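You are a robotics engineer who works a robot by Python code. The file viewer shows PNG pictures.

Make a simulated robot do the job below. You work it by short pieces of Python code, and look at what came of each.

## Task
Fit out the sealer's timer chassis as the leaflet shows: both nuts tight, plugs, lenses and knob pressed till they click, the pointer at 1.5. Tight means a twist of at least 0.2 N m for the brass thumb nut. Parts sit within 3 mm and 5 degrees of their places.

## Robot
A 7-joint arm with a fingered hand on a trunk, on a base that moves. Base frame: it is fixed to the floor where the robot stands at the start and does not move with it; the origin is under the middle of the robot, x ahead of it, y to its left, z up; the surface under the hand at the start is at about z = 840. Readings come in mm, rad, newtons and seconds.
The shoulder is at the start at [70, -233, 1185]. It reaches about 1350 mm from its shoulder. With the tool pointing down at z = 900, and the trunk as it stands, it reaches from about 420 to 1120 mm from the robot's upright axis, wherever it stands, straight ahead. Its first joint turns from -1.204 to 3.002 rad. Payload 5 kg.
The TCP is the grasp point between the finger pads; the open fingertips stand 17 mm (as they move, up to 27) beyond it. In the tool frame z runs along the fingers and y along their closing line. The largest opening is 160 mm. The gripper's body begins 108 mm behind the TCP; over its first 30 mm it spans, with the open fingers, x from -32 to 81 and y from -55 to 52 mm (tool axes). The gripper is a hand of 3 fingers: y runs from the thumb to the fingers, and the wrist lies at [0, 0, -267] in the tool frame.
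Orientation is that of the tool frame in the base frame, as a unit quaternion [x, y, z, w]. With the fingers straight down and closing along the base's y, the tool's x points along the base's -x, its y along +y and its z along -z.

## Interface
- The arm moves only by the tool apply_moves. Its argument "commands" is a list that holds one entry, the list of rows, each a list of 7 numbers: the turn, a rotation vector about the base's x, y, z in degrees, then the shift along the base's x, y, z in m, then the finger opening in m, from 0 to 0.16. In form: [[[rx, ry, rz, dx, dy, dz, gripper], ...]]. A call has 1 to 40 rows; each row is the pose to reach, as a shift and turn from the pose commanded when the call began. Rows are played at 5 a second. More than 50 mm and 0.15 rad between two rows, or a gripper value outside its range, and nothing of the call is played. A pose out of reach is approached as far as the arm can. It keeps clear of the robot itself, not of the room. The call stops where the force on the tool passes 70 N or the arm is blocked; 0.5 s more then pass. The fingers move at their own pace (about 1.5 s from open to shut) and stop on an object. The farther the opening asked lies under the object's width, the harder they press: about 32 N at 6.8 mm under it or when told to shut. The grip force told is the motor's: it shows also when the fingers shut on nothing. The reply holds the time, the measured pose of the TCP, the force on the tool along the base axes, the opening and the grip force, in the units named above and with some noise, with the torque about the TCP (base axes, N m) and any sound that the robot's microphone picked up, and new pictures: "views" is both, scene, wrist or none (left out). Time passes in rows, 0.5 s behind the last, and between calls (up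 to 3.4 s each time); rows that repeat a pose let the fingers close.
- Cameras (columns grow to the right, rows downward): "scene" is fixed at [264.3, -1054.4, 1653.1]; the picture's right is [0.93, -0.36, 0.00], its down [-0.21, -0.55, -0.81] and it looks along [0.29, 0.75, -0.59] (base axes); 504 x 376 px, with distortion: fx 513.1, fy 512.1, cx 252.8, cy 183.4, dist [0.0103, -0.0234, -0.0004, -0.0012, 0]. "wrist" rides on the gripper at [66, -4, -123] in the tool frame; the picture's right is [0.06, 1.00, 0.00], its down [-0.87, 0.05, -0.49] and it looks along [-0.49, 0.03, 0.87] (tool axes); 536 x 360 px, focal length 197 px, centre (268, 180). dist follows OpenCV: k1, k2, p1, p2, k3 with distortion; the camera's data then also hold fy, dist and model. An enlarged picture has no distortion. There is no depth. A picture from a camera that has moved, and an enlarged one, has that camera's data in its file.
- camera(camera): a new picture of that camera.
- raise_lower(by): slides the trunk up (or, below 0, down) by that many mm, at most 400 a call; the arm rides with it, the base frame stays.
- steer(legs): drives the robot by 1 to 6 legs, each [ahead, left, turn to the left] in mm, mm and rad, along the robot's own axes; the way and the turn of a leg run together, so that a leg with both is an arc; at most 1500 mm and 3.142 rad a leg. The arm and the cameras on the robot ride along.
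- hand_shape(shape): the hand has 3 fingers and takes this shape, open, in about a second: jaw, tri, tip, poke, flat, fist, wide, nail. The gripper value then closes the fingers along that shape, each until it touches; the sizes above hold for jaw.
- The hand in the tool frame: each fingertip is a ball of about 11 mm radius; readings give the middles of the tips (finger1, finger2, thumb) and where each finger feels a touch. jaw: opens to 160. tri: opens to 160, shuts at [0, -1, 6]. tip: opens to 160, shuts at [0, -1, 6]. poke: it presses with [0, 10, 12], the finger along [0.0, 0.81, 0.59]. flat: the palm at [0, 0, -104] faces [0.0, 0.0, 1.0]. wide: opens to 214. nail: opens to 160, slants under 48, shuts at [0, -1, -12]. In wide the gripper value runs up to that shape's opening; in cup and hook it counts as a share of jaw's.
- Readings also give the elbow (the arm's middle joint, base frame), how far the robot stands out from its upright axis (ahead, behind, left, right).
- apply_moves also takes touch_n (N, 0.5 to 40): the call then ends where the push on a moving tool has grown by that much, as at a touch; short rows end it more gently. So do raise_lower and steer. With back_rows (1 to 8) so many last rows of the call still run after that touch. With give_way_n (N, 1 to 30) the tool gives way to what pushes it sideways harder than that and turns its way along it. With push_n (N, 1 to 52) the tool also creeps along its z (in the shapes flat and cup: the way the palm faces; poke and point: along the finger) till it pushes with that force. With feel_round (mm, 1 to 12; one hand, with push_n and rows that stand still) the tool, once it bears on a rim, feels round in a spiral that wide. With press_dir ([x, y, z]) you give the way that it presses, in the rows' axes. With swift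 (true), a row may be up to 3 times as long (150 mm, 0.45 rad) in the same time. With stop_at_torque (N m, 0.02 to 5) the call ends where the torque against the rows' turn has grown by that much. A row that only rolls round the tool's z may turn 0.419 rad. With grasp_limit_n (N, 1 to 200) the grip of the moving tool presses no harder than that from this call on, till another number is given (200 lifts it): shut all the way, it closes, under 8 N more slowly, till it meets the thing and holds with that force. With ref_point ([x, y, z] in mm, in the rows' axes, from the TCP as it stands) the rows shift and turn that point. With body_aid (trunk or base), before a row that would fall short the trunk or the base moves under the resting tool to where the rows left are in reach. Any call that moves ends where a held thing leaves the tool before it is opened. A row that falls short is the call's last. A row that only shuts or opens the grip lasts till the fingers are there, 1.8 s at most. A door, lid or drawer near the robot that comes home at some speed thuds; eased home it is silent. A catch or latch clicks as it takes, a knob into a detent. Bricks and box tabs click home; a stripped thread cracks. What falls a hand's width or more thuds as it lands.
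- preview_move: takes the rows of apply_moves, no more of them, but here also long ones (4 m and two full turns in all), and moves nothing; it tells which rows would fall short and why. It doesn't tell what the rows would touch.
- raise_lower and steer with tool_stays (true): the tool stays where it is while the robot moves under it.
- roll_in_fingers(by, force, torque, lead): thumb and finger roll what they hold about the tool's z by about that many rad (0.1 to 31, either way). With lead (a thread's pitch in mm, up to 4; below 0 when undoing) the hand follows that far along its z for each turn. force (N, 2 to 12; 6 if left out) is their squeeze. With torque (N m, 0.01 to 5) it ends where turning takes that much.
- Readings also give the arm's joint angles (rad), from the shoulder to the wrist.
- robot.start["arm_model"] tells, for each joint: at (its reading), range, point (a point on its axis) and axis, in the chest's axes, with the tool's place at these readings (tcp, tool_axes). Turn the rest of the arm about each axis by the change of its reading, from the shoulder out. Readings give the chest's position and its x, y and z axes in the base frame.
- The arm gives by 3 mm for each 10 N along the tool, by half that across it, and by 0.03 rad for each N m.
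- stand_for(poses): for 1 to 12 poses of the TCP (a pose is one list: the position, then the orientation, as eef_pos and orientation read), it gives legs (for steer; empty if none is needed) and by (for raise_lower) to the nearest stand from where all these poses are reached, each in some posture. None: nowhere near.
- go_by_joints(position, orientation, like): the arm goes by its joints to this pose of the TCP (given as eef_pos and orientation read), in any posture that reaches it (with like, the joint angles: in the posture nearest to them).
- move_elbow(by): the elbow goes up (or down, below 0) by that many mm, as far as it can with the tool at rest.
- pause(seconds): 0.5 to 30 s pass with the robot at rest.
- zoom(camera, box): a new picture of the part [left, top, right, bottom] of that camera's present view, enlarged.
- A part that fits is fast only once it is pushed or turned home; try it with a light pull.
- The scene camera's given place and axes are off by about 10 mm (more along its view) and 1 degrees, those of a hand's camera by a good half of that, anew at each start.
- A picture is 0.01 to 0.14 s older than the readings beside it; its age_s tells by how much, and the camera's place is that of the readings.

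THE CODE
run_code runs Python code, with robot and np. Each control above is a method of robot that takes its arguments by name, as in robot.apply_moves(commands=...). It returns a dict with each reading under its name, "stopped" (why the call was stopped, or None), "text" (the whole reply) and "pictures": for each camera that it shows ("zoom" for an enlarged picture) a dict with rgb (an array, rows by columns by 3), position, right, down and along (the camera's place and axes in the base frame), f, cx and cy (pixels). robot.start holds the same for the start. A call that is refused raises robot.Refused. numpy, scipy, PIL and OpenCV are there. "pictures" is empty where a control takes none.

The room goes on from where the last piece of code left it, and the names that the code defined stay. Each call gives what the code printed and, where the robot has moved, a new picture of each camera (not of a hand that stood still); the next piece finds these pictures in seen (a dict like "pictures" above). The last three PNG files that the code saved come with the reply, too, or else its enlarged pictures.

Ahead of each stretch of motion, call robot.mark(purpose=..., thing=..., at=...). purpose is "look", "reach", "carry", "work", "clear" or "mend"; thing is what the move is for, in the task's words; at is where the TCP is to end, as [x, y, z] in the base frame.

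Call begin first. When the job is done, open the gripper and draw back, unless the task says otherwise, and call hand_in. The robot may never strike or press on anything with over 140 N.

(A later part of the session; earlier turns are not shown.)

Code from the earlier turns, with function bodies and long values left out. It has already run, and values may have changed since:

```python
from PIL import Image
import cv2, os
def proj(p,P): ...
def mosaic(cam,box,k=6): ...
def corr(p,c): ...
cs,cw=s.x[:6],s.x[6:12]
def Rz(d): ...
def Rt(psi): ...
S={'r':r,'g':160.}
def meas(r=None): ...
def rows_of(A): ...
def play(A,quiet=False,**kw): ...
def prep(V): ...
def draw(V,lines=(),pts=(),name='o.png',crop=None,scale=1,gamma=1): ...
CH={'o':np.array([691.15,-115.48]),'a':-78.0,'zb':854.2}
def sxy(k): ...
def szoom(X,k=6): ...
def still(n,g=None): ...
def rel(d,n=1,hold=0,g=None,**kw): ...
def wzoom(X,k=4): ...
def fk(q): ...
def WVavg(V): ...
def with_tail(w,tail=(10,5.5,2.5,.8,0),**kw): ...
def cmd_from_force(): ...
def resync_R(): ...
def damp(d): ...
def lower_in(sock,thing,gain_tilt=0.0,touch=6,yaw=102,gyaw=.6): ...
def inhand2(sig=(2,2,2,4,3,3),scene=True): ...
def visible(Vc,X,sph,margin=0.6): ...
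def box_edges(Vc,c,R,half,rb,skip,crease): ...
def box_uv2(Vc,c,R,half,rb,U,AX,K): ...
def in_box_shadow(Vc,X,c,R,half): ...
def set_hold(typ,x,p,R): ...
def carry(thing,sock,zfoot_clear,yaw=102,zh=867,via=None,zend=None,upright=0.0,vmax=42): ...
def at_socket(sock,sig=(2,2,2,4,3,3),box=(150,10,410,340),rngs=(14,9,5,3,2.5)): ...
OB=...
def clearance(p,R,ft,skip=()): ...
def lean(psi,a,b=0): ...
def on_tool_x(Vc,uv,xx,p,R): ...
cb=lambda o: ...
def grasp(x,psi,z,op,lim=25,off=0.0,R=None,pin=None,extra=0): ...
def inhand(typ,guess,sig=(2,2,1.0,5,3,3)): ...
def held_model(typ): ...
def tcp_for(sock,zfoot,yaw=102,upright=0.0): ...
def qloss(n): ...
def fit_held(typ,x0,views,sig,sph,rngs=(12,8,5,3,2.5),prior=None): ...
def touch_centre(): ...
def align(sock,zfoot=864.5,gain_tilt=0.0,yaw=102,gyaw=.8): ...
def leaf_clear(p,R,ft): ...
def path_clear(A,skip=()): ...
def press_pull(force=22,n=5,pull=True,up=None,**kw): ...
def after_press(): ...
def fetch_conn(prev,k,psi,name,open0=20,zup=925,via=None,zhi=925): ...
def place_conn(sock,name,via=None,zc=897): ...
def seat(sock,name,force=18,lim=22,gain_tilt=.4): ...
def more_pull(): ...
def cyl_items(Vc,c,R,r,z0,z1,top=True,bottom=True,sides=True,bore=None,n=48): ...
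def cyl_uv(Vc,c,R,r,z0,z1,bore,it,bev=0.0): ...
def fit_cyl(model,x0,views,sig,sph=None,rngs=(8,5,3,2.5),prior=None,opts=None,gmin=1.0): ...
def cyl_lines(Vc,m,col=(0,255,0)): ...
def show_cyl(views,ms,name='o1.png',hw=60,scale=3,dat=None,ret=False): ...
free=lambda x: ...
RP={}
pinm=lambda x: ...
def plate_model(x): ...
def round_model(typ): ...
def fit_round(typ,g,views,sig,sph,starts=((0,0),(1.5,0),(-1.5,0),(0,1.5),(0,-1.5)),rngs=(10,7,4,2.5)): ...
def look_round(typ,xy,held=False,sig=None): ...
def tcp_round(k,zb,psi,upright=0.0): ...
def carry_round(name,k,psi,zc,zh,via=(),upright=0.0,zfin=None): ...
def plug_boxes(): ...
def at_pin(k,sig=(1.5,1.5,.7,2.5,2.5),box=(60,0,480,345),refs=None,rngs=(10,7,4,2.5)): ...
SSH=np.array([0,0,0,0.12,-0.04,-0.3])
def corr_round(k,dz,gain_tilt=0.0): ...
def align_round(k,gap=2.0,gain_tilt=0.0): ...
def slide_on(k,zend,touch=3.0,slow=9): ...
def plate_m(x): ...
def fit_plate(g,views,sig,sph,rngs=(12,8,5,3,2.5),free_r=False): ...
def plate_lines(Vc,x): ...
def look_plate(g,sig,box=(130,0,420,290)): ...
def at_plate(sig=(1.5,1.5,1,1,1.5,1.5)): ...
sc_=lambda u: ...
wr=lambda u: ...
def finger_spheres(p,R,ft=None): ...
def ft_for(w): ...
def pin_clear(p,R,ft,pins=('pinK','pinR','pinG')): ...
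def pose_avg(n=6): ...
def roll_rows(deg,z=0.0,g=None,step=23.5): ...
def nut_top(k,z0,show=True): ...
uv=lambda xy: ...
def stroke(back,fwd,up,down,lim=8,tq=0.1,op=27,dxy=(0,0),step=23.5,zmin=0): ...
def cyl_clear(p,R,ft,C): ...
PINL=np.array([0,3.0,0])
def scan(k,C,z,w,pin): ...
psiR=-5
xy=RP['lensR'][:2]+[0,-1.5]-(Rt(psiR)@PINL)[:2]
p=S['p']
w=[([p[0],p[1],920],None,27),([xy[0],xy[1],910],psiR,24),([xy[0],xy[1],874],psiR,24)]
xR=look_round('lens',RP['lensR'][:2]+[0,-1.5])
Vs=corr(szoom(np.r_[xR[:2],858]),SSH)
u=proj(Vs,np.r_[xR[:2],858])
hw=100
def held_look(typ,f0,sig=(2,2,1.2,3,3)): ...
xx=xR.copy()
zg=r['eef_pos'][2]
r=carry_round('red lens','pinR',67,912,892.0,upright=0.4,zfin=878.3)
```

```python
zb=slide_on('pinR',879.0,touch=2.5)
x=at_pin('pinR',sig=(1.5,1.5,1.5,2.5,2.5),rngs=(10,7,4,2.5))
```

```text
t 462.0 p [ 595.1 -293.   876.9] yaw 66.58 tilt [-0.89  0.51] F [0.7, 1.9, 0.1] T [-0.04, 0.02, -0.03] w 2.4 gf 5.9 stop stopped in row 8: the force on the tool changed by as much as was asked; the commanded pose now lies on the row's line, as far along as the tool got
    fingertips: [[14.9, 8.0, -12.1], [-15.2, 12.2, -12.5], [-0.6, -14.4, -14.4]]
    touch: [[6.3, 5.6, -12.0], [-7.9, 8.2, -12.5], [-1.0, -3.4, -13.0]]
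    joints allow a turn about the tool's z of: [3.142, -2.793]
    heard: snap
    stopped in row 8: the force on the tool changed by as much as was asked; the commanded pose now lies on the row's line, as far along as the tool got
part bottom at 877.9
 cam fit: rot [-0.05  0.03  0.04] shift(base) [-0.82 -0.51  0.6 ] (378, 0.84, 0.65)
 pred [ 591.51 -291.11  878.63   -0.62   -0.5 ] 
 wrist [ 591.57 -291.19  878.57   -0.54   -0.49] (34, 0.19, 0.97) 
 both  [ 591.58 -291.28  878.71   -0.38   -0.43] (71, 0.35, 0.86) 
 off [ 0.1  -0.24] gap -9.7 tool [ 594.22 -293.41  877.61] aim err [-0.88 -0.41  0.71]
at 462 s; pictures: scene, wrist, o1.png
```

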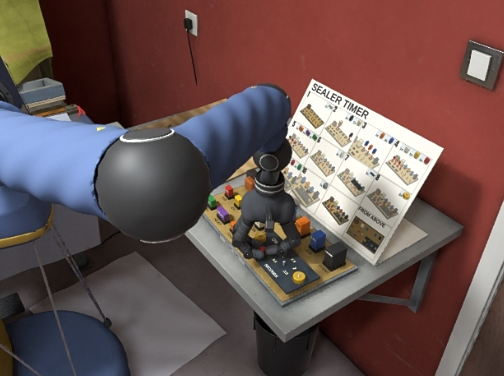

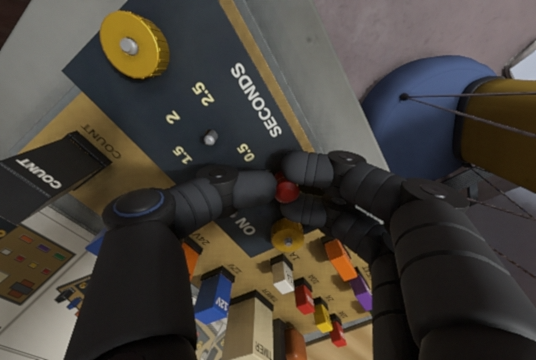

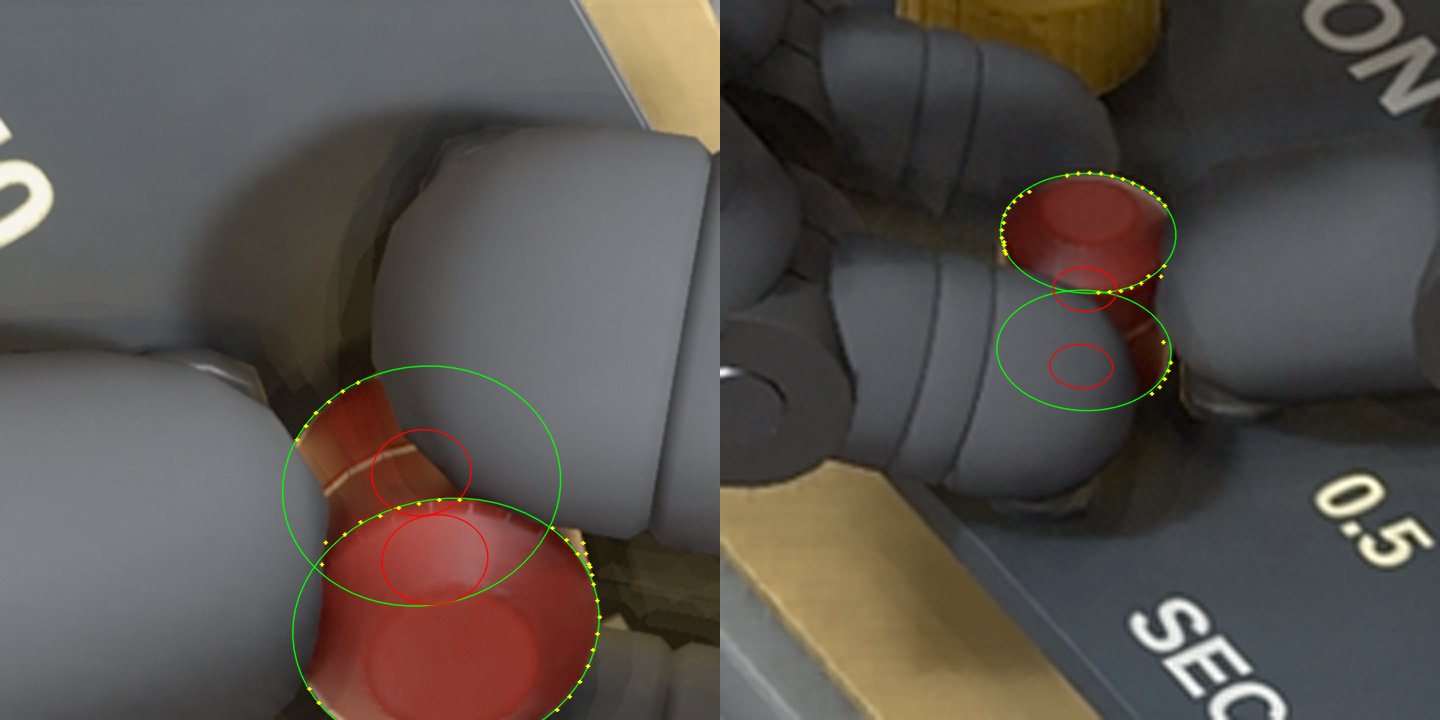

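```python
robot.mark(purpose='work',thing='red lens',at=[*map(float,S['p'])])
r=rel([0,0,1.8],n=2,hold=2)
more_pull()
x=at_pin('pinR',sig=(1.5,1.5,1.5,2.5,2.5),rngs=(10,7,4,2.5))
```

```text
t 462.8 p [ 593.7 -293.5  878.1] yaw 66.58 tilt [-0.89  0.51] F [2.6, -1.3, -3.3] T [-0.02, 0.0, -0.04] w 1.1 gf 7.4 stop None
    mean force: [1.88, -1.58, -2.63]
    fingertips: [[14.9, 8.0, -12.1], [-14.9, 11.4, -11.0], [0.5, -14.2, -12.1]]
    touch: [[6.5, 5.3, -12.1], [-8.2, 6.7, -12.3], [-0.5, -5.1, -12.7]]
    joints allow a turn about the tool's z of: [3.142, -2.793]
 cam fit: rot [-0.09  0.04  0.01] shift(base) [-0.49  0.13  0.78] (385, 0.83, 0.7)
 pred [ 591.01 -290.78  879.56   -0.32   -0.46] 
 wrist [ 591.4  -291.25  878.62   -0.71   -0.28] (31, 0.21, 0.94) 
 both  [ 591.5  -291.43  878.82   -0.76   -0.58] (68, 0.47, 0.85) 
 off [ 0.03 -0.39] gap -9.6 tool [ 593.66 -292.92  878.46] aim err [-0.57  0.5  -0.95]
at 463 s; pictures: scene, wrist, o1.png
```

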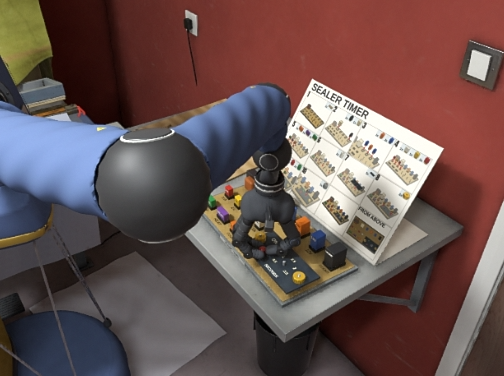

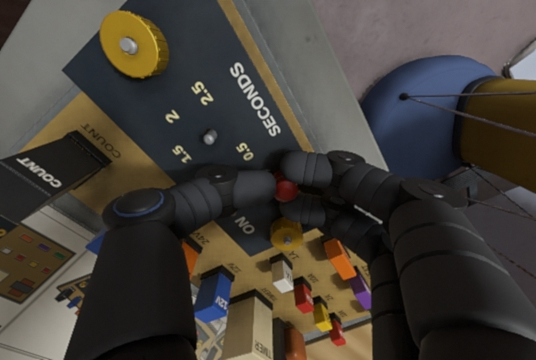

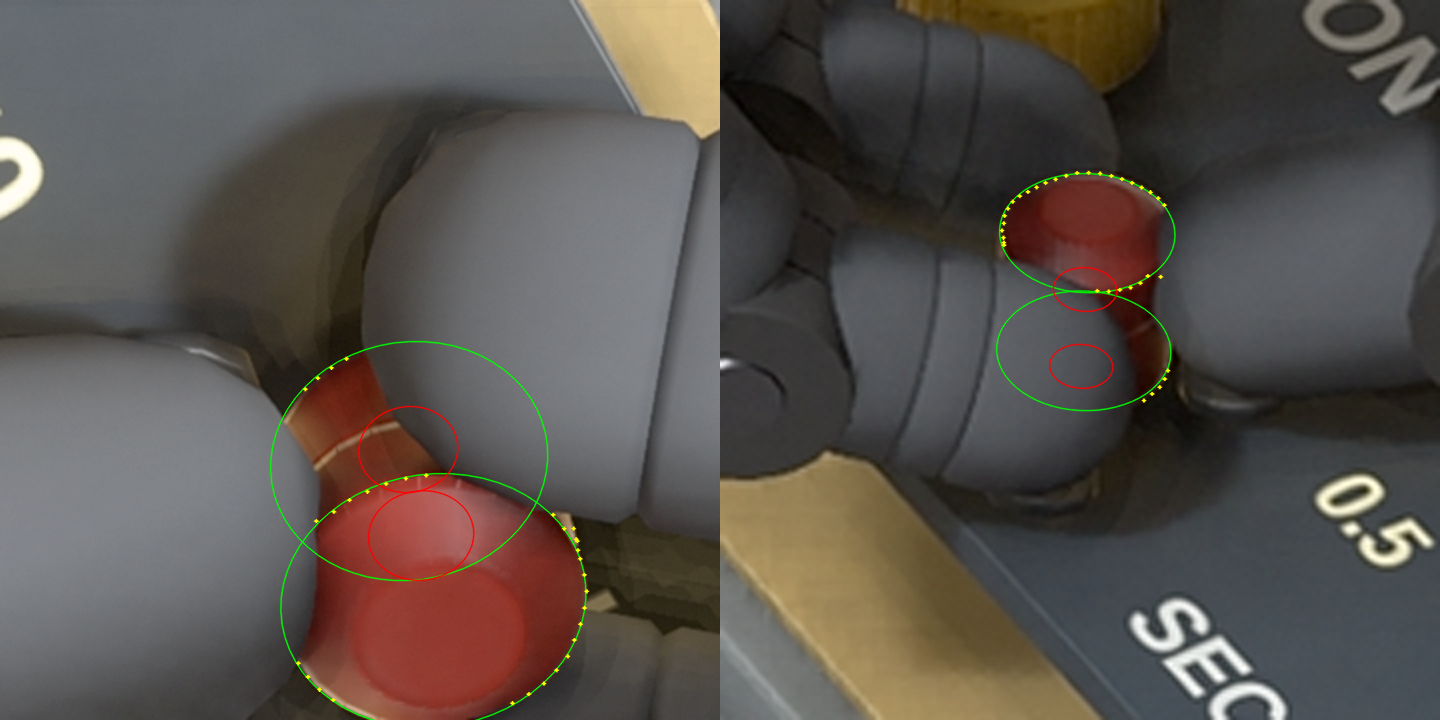

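```python
u,v=uv(sxy('pinR'));OB['lensR']=(u-8,u+8,v-8,v+8,44.5)
psiG=15
xy=RP['lensG'][:2]-(Rt(psiG)@PINL)[:2];p=S['p']+[0,0,0.3]
w=[([p[0],p[1],932],None,20),([650,20,936],Rt(35),22),([xy[0],xy[1],905],psiG,22),([xy[0],xy[1],873],psiG,22)]
A=with_tail(w,blend=.7);pc=path_clear(A[1:]);print(len(A),pc)
pv=robot.preview_move(commands=[rows_of(A)]);print(pv['text'])
assert pc[0]>20 and min(pc[1].values(),default=9)>4 and 'every row' in pv['text']
robot.mark(purpose='clear',thing='red lens',at=[float(p[0]),float(p[1]),932.0])
r=play(still(1,20),quiet=True);print(r['grip_width'],r['contact_force'],r['torque'])
robot.mark(purpose='reach',thing='green lens',at=[float(xy[0]),float(xy[1]),848.5])
r=play(with_tail(w,blend=.7))
xG=look_round('lens',RP['lensG'][:2])
M=mosaic('scene',[225,215,325,300],k=6);Image.fromarray(M['rgb']).resize((1200,1020),Image.BICUBIC).save('o2.png')
```

```text
21 (np.float64(41.3), {})
every row is in reach
fingertips at the last pose, as now bent (base frame): [[745.0, 216.0, 886.0], [773.0, 226.0, 885.0], [765.0, 198.0, 887.0]]
18.3 [-0.5, -0.1, 0.8] [-0.01, 0.01, -0.03]
t 468.5 p [762.1 212.  874.8] yaw 14.82 tilt [-0.03  0.23] F [0.2, -1.1, 0.6] T [0.0, -0.02, 0.02] w 21.4 gf 0.1 stop None
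    fingertips: [[15.2, 20.8, -12.0], [-15.2, 21.3, -11.7], [-0.1, -22.8, -13.2]]
    joints allow a turn about the tool's z of: [1.745, -4.538]
lens [759.95 214.26 846.25  -0.    -0.  ] (94, 0.34, 0.78) vs map [-0.38 -0.06] tool [761.75 212.02 874.27] aim err [0.65 0.6  1.27] in tool [ 1.26  2.53 28.03]
at 468 s; pictures: scene, wrist, o1.png, o2.png
```

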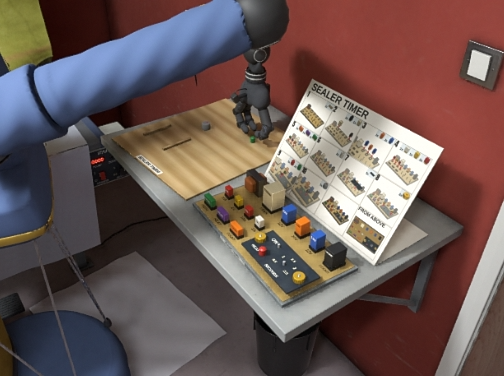

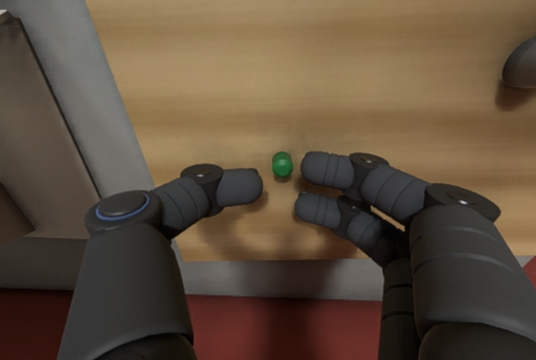

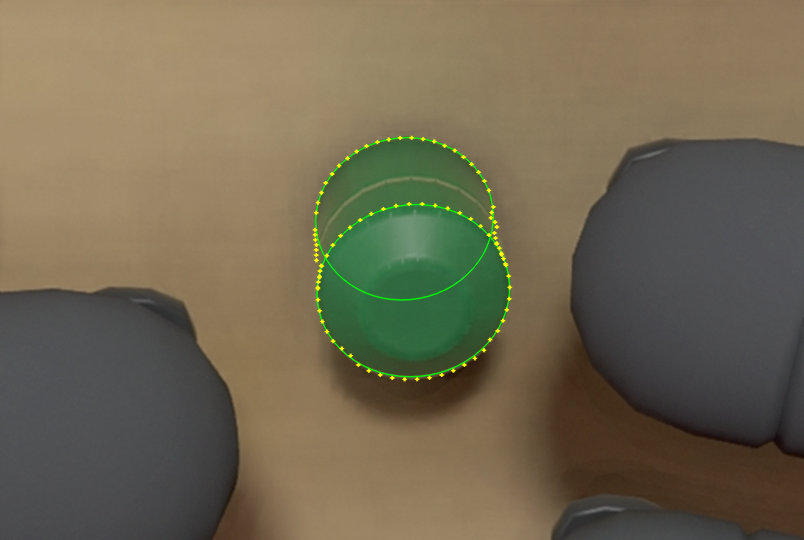

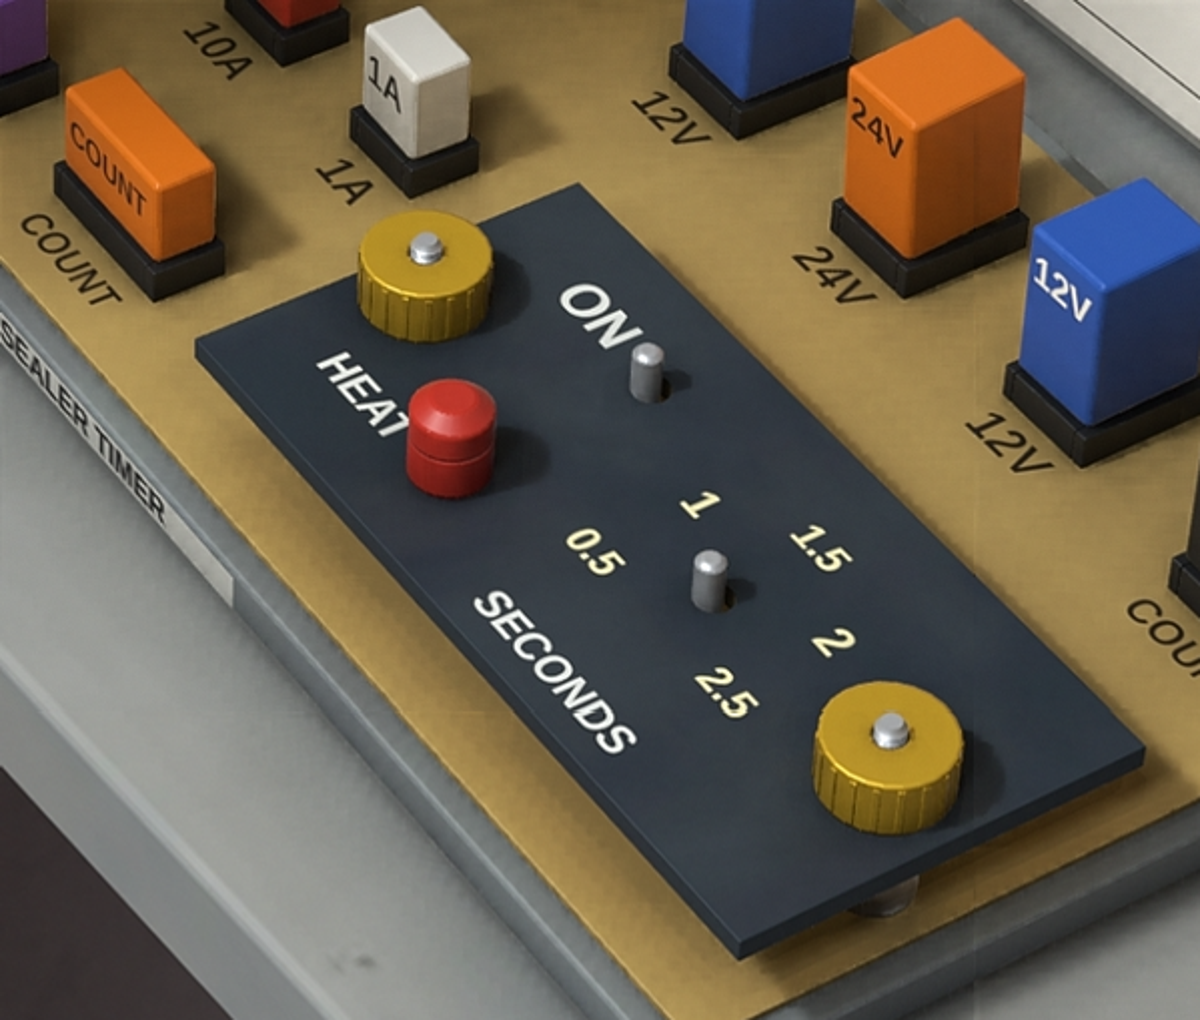

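```python
Mplate=M
xx=xG.copy();xx[0]+=0.3
r=grasp(xx,psiG,848.7,17,lim=6,pin=PINL,extra=1)
zg=r['eef_pos'][2]
robot.mark(purpose='carry',thing='green lens',at=[*map(float,sxy('pinG')),879.0])
r=rel([0,0,20],n=3,g=0,grasp_limit_n=7)
x=held_look('lens',(0,3,zg-846.2-2))
```

```text
t 470.8 p [761.4 210.2 849.7] yaw 14.82 tilt [-0.03  0.23] F [-0.6, -0.3, 0.0] T [0.03, 0.0, -0.02] w 5.3 gf 5.8 stop None
    mean force: [0.03, -0.18, 0.5]
    fingertips: [[13.9, 12.5, -12.5], [-15.0, 11.2, -12.2], [0.2, -14.0, -13.6]]
    touch: [[7.1, 7.9, -12.0], [-6.7, 6.5, -13.1], [-0.7, -4.1, -14.2]]
    joints allow a turn about the tool's z of: [1.745, -4.538]
t 471.8 p [762.4 210.6 870.5] yaw 14.82 tilt [-0.03  0.23] F [0.1, -0.4, 0.3] T [-0.02, 0.02, -0.03] w 3.8 gf 7.3 stop None
    fingertips: [[13.9, 12.5, -12.5], [-15.0, 11.2, -12.2], [0.2, -14.0, -13.6]]
    touch: [[7.3, 7.8, -12.4], [-7.2, 6.8, -12.0], [-1.5, -4.0, -12.4]]
    joints allow a turn about the tool's z of: [1.745, -4.538]
[760.65 214.4  867.38  -0.12  -1.14] (31, 0.33, 0.74) in tool [-0.04  3.76  1.83]
at 472 s; pictures: scene, wrist, o1.png
```

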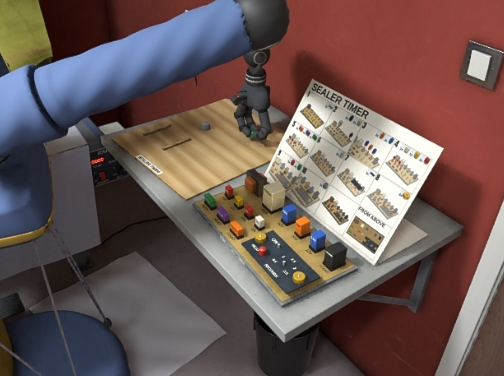

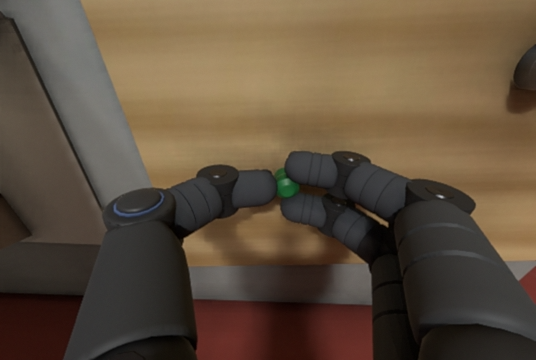

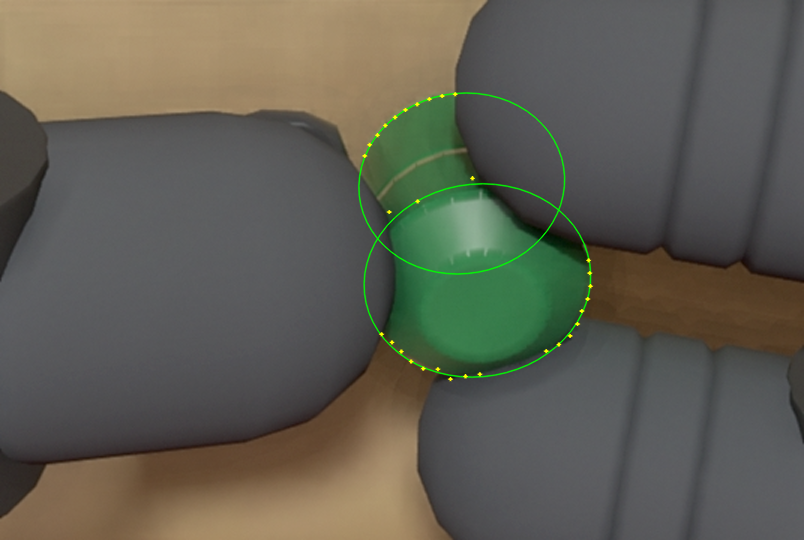

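```python
r=carry_round('green lens','pinG',-36,928,892.0,via=[(640,20,-8)],upright=0.3,zfin=878.3)
x=at_pin('pinG',sig=(1.5,1.5,1.0,2.5,2.5),rngs=(10,7,4,2.5))
```

```text
(np.float64(63.9), {'nutL': 7.5, 'lensR': 9.5})
t 476.0 p [ 631.5 -286.6  893.9] yaw -36.36 tilt [-0.07  0.14] F [0.7, -0.1, -0.9] T [0.02, 0.02, -0.01] w 3.3 gf 7.0 stop None
    fingertips: [[14.9, 11.3, -11.7], [-15.0, 11.2, -12.2], [0.2, -14.0, -13.6]]
    touch: [[7.1, 8.7, -12.4], [-7.4, 7.3, -12.5], [-1.5, -4.7, -13.0]]
    joints allow a turn about the tool's z of: [1.396, -4.538]
 cam fit: rot [0.01 0.01 0.02] shift(base) [-0.38  0.13  0.36] (247, 0.84, 0.66)
 pred [ 633.5  -282.68  892.11   -0.84   -0.34] 
 wrist [ 633.19 -282.83  892.01   -0.62    2.36] (36, 0.33, 0.69) 
 both  [ 633.28 -282.84  891.76   -0.35    2.54] (47, 0.54, 0.66) 
 off [-1.23 -0.95] gap 3.4 tool [ 631.24 -285.69  893.92] aim err [-1.04 -0.77  0.11]
at 476 s; pictures: scene, wrist, o1.png
```

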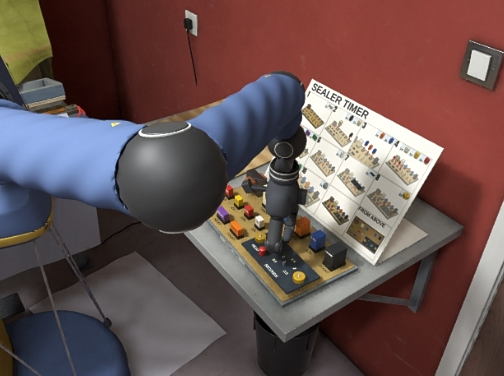

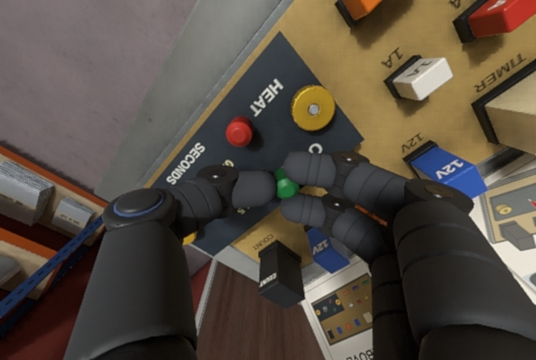

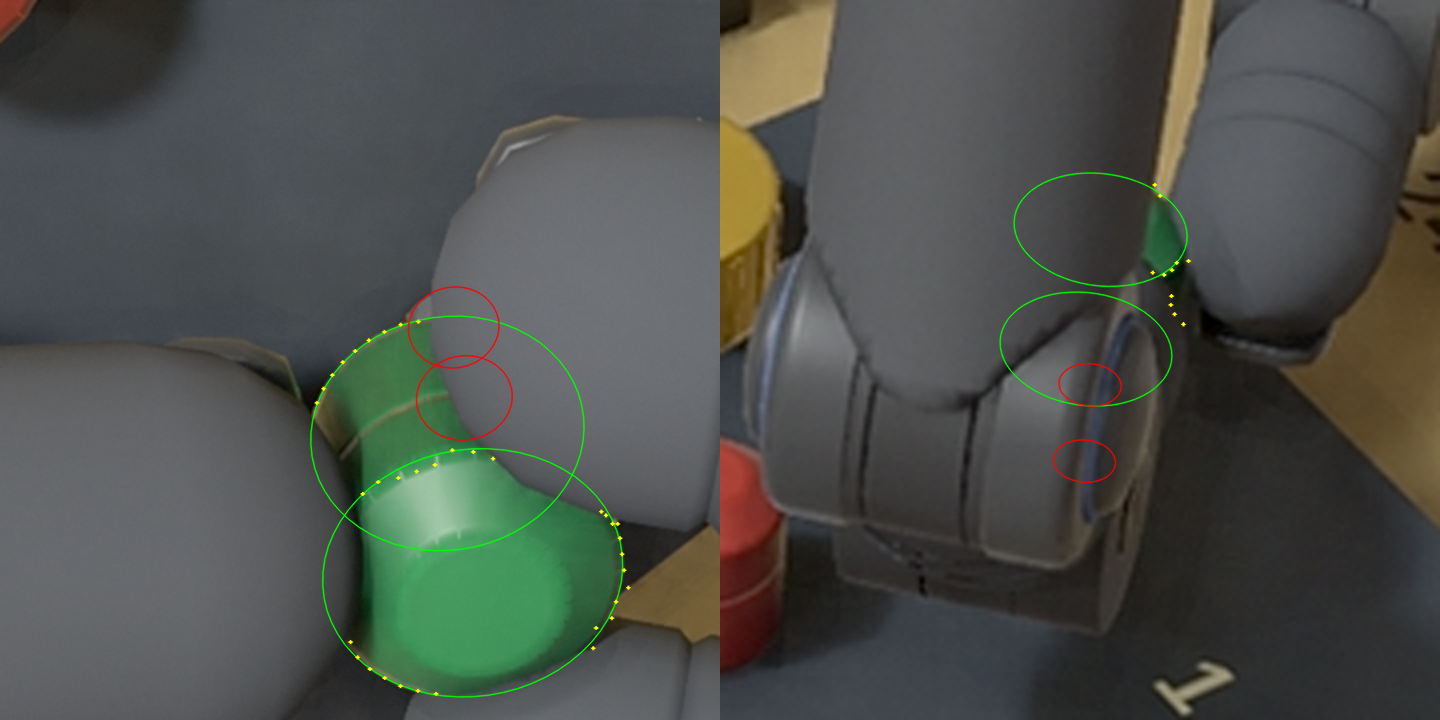

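```python
S['held_x'][0]=sxy('pinG')[0]-2.0
zb=slide_on('pinG',879.0,touch=2.5)
S['held_x']=x
x=at_pin('pinG',sig=(1.5,1.5,1.5,2.5,2.5),rngs=(10,7,4,2.5))
```

```text
t 477.5 p [ 632.6 -283.7  888.5] yaw -36.36 tilt [-0.07  0.14] F [0.3, -1.2, 0.3] T [-0.02, -0.03, 0.02] w 3.2 gf 6.6 stop stopped in row 5: the force on the tool changed by as much as was asked; the commanded pose now lies on the row's line, as far along as the tool got
    fingertips: [[14.9, 11.3, -11.7], [-14.3, 10.7, -12.4], [0.2, -14.0, -13.6]]
    touch: [[7.0, 7.9, -12.2], [-7.6, 6.9, -11.9], [-0.7, -4.5, -12.4]]
    joints allow a turn about the tool's z of: [1.396, -4.538]
    stopped in row 5: the force on the tool changed by as much as was asked; the commanded pose now lies on the row's line, as far along as the tool got
part bottom at 886.3
 cam fit: rot [0.   0.01 0.02] shift(base) [-0.57  0.12  0.67] (225, 0.49, 0.75)
 pred [ 634.03 -280.22  886.47   -0.36    2.55] 
 wrist [ 633.87 -280.64  886.05   -0.85    4.92] (33, 0.45, 0.88) 
 both  [ 633.69 -280.51  886.66   -1.      3.89] (42, 0.57, 0.64) 
 off [-0.82  1.39] gap -1.7 tool [ 631.99 -283.07  888.63] aim err [-0.61  0.63  0.13]
at 477 s; pictures: scene, wrist, o1.png
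```

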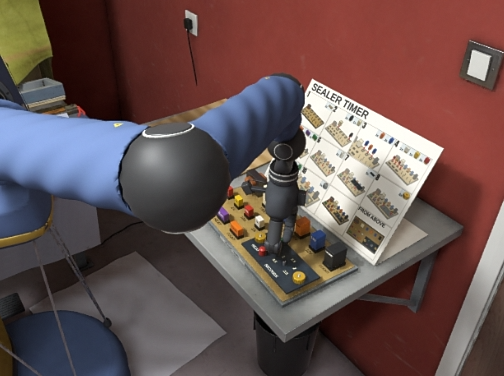

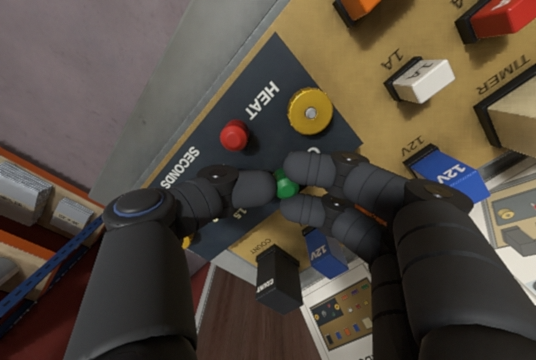

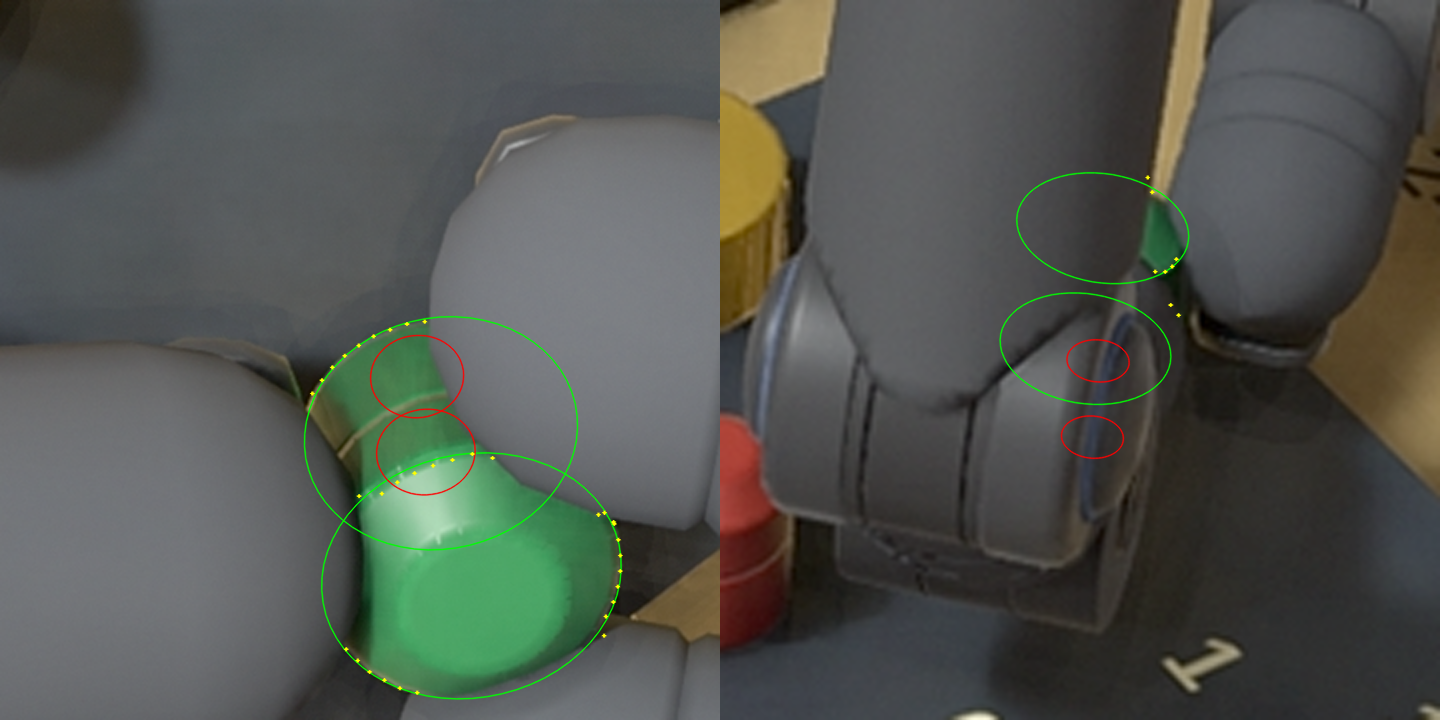

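```python
P=S['p']+[0.1,-0.9,0]
A=np.array([[P[0],P[1],P[2]-z,0,0,0,0] for z in (0.3,1.5,3,5,7,8.5,10)])
r=play(A,touch_n=3.5)
x=at_pin('pinG',sig=(1.5,1.5,1.5,2.5,2.5),rngs=(10,7,4,2.5))
```

```text
t 479.5 p [ 631.2 -283.9  880.4] yaw -36.36 tilt [-0.07  0.14] F [0.8, 1.3, -0.8] T [-0.02, 0.03, -0.02] w 2.8 gf 6.0 stop stopped in row 7: the force on the tool changed by as much as was asked; the commanded pose now lies on the row's line, as far along as the tool got
    fingertips: [[14.9, 11.3, -11.7], [-14.5, 11.6, -11.4], [0.6, -12.7, -13.5]]
    touch: [[7.0, 7.6, -12.1], [-6.8, 7.7, -11.6], [-1.2, -3.0, -12.7]]
    joints allow a turn about the tool's z of: [1.396, -4.538]
    heard: snap
    stopped in row 7: the force on the tool changed by as much as was asked; the commanded pose now lies on the row's line, as far along as the tool got
 cam fit: rot [-0.12 -0.01 -0.03] shift(base) [ 0.04 -0.7   0.61] (207, 0.57, 0.8)
 pred [ 632.77 -282.69  879.11   -0.98    3.88] 
 wrist [ 633.99 -282.21  878.04   -0.55    3.31] (30, 0.57, 0.77) 
 both  [ 633.91 -282.18  878.54   -0.96    1.79] (40, 1.0, 0.57) 
 off [-0.6  -0.29] gap -9.9 tool [ 631.07 -285.25  881.09] aim err [-0.13 -1.35  0.69]
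at 480 s; pictures: scene, wrist, o1.png
```

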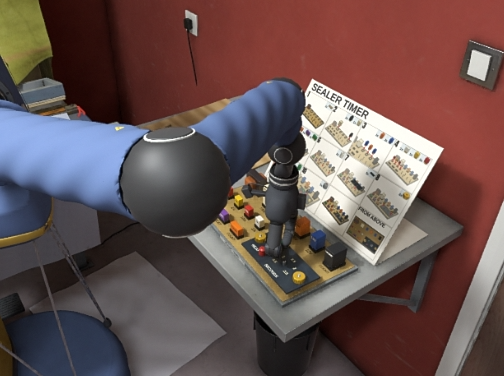

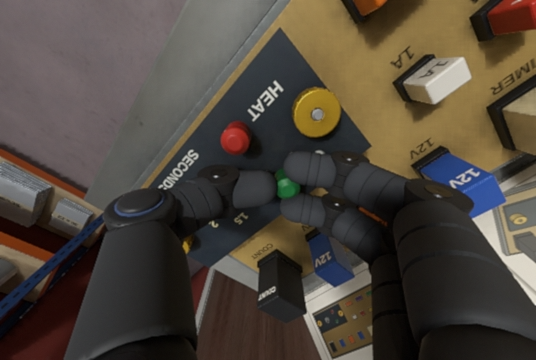

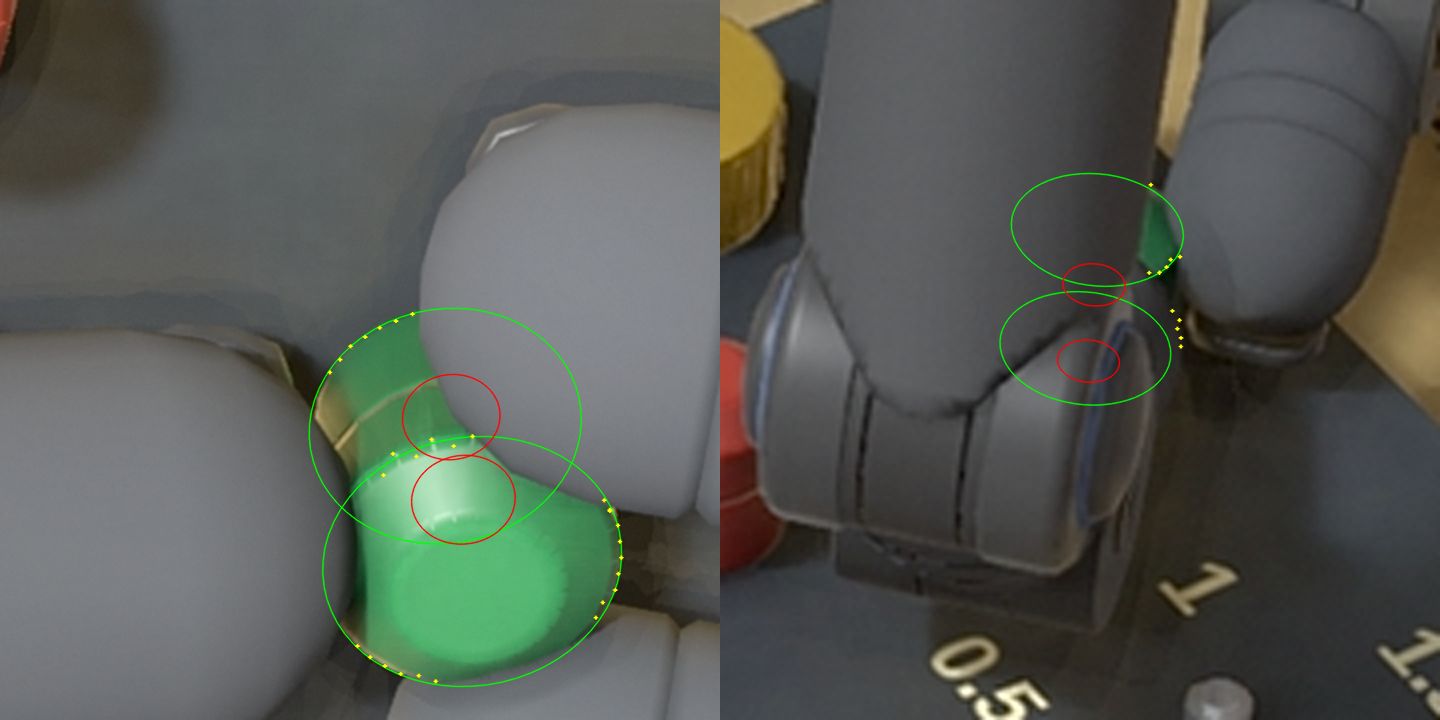

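```python
robot.mark(purpose='work',thing='green lens',at=[*map(float,S['p'])])
r=rel([0,0,1.6],n=2,hold=2)
more_pull()
x=at_pin('pinG',sig=(1.5,1.5,1.5,2.5,2.5),rngs=(10,7,4,2.5))
Mc=dict(Mplate);prep(Mc);Mc=corr(corr(Mc,cs),SSH)
def ortho(V,c,z,half=40,res=10,ang=None):
    ang=CH['a'] if ang is None else ang
    g=(np.arange(int(2*half*res))-half*res+.5)/res;U,Vv=np.meshgrid(g,-g)
    XY=np.stack([U.ravel(),Vv.ravel()],1)@Rz(ang)[:2,:2].T+np.array(c)[:2]
    u=proj(V,np.c_[XY,np.full(len(XY),z)]).astype(np.float32)
    return cv2.remap(V['rgb'],u[:,0].reshape(U.shape),u[:,1].reshape(U.shape),cv2.INTER_CUBIC)
O=ortho(Mc,sxy('pinK'),878.3,45,10)
g=O.astype(float).mean(2);mk=(g>150)
from scipy import ndimage as ndi
lab,n=ndi.label(ndi.binary_dilation(mk,iterations=9))
for i in range(1,n+1):
    yy,xx=np.nonzero((lab==i)&mk)
    if len(xx)>150:
        cx,cy=(xx.min()+xx.max()+1)/20-45,45-(yy.min()+yy.max()+1)/20
        print(len(xx),'centre %.1f %.1f'%(cx,cy),'r %.1f ang %.1f'%(np.hypot(cx,cy),np.degrees(np.arctan2(cy,cx))))
cv2.line(O,(450,0),(450,900),(0,255,0),1);cv2.line(O,(0,450),(900,450),(0,255,0),1);Image.fromarray(O).save('o2.png')
```

```text
t 480.4 p [ 631.5 -284.8  881.7] yaw -36.36 tilt [-0.07  0.14] F [-0.2, 0.7, -3.6] T [-0.02, 0.0, -0.02] w 2.6 gf 7.2 stop None
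    mean force: [-0.79, 0.63, -2.76]
    fingertips: [[14.9, 11.3, -11.7], [-14.5, 11.6, -11.4], [0.6, -12.7, -13.5]]
    touch: [[7.0, 8.1, -11.9], [-6.8, 7.8, -11.6], [-2.0, -3.6, -13.2]]
    joints allow a turn about the tool's z of: [1.396, -4.538]
 cam fit: rot [-0.04 -0.01  0.04] shift(base) [ 0.09 -0.1   0.59] (212, 0.67, 0.78)
 pred [ 634.07 -281.86  879.34   -0.9     1.85] 
 wrist [ 634.11 -281.91  878.49   -0.29    1.97] (28, 0.25, 0.79) 
 both  [ 634.62 -282.46  877.63   -1.71    2.04] (41, 0.47, 0.63) 
 off [ 0.11 -0.56] gap -10.8 tool [ 631.23 -284.94  881.88] aim err [ 0.16  0.32 -0.8 ]
2983 centre -0.2 25.4 r 25.5 ang 90.5
1569 centre -20.8 13.6 r 24.9 ang 146.8
1845 centre 20.2 13.5 r 24.3 ang 33.8
2674 centre 42.2 8.6 r 43.0 ang 11.5
1925 centre -7.8 5.9 r 9.7 ang 143.0
219 centre 43.0 -4.1 r 43.2 ang -5.5
3491 centre -20.9 -10.3 r 23.3 ang -153.7
3379 centre 20.5 -10.4 r 22.9 ang -26.8
14506 centre 0.1 -33.5 r 33.6 ang -89.8
at 480 s; pictures: scene, wrist, o1.png, o2.png
```

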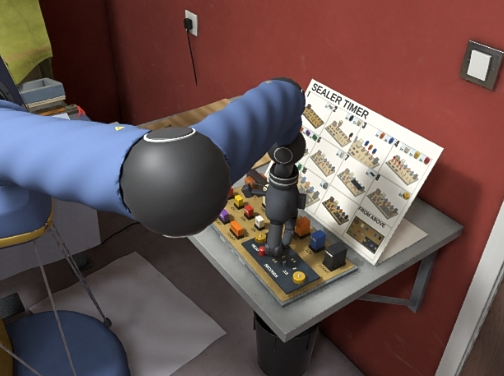

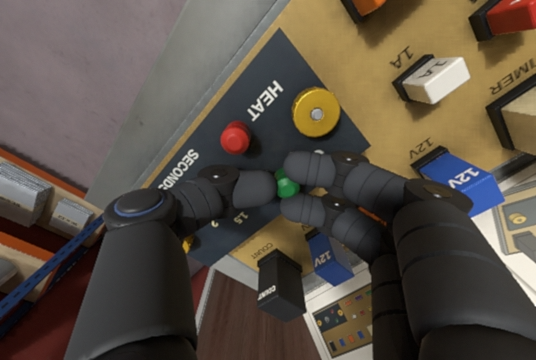

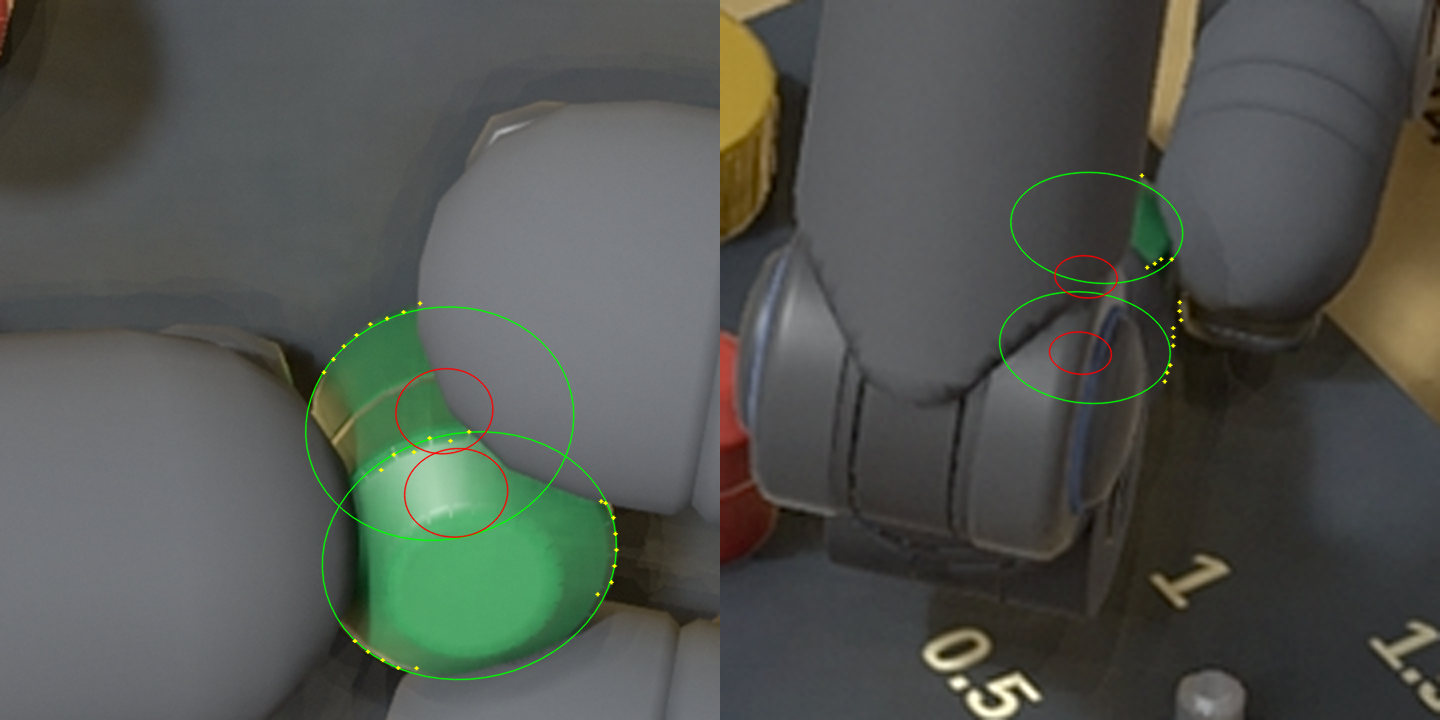

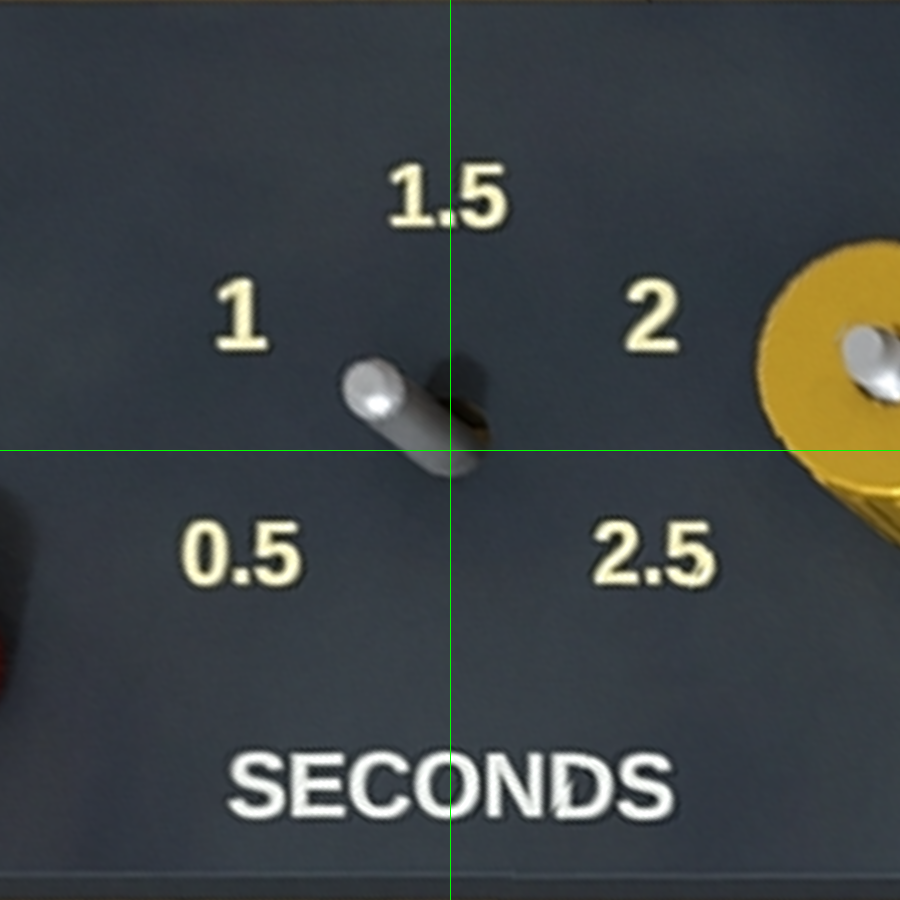

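```python
u,v=uv(sxy('pinG'));OB['lensG']=(u-8,u+8,v-8,v+8,44.5)
psiK=110;PINK=np.array([0,2.0,0])
xy=RP['knob'][:2]-(Rt(psiK)@PINK)[:2];p=S['p']+[0,0,0.3]
w=[([p[0],p[1],930],None,18),([625,0,930],Rt(40),30),([xy[0],xy[1],908],psiK,34),([xy[0],xy[1],877],psiK,34)]
A=with_tail(w,blend=.7);pc=path_clear(A[1:]);print(len(A),pc)
pv=robot.preview_move(commands=[rows_of(A)]);print(pv['text'])
assert pc[0]>20 and min(pc[1].values(),default=9)>4 and 'every row' in pv['text']
robot.mark(purpose='clear',thing='green lens',at=[float(p[0]),float(p[1]),930.0])
r=play(still(1,18),quiet=True);print(r['grip_width'],r['contact_force'],r['torque'])
robot.mark(purpose='reach',thing='knob',at=[float(xy[0]),float(xy[1]),850.5])
r=play(with_tail(w,blend=.7))
xK=look_round('knob',RP['knob'][:2])
M=mosaic('scene',[225,215,325,300],k=6);Image.fromarray(M['rgb']).resize((1200,1020),Image.BICUBIC).save('o2.png')
Vs=corr(szoom(np.r_[xK[:2],858]),SSH)
u=proj(Vs,np.r_[xK[:2],858]);hw=100
draw(Vs,cyl_lines(Vs,round_model('knob')(xK)[0]),name='o3.png',crop=(u[0]-hw,u[1]-hw,u[0]+hw,u[1]+hw),scale=4,gamma=.75);
```

```text
26 (np.float64(80.1), {})
every row is in reach
fingertips at the last pose, as now bent (base frame): [[645.0, 320.0, 889.0], [634.0, 348.0, 889.0], [663.0, 342.0, 891.0]]
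17.8 [-0.4, 0.8, 0.8] [0.01, -0.02, 0.03]
t 486.9 p [651.3 337.9 877.9] yaw 109.79 tilt [-0.19  0.13] F [-0.1, -0.9, -0.2] T [0.01, -0.04, -0.01] w 32.4 gf 0.1 stop None
    fingertips: [[15.2, 27.5, -11.6], [-15.5, 27.3, -10.9], [0.3, -28.2, -12.7]]
    joints allow a turn about the tool's z of: [3.142, -3.142]
knob [648.12 338.79 846.19  -0.     0.  ] (100, 0.5, 0.85) vs map [0.88 0.67] tool [651.61 337.65 877.37] aim err [ 2.49 -1.14  0.37] in tool [-2.2   2.84 31.19]
at 487 s; pictures: scene, wrist, o1.png, o2.png, o3.png
```

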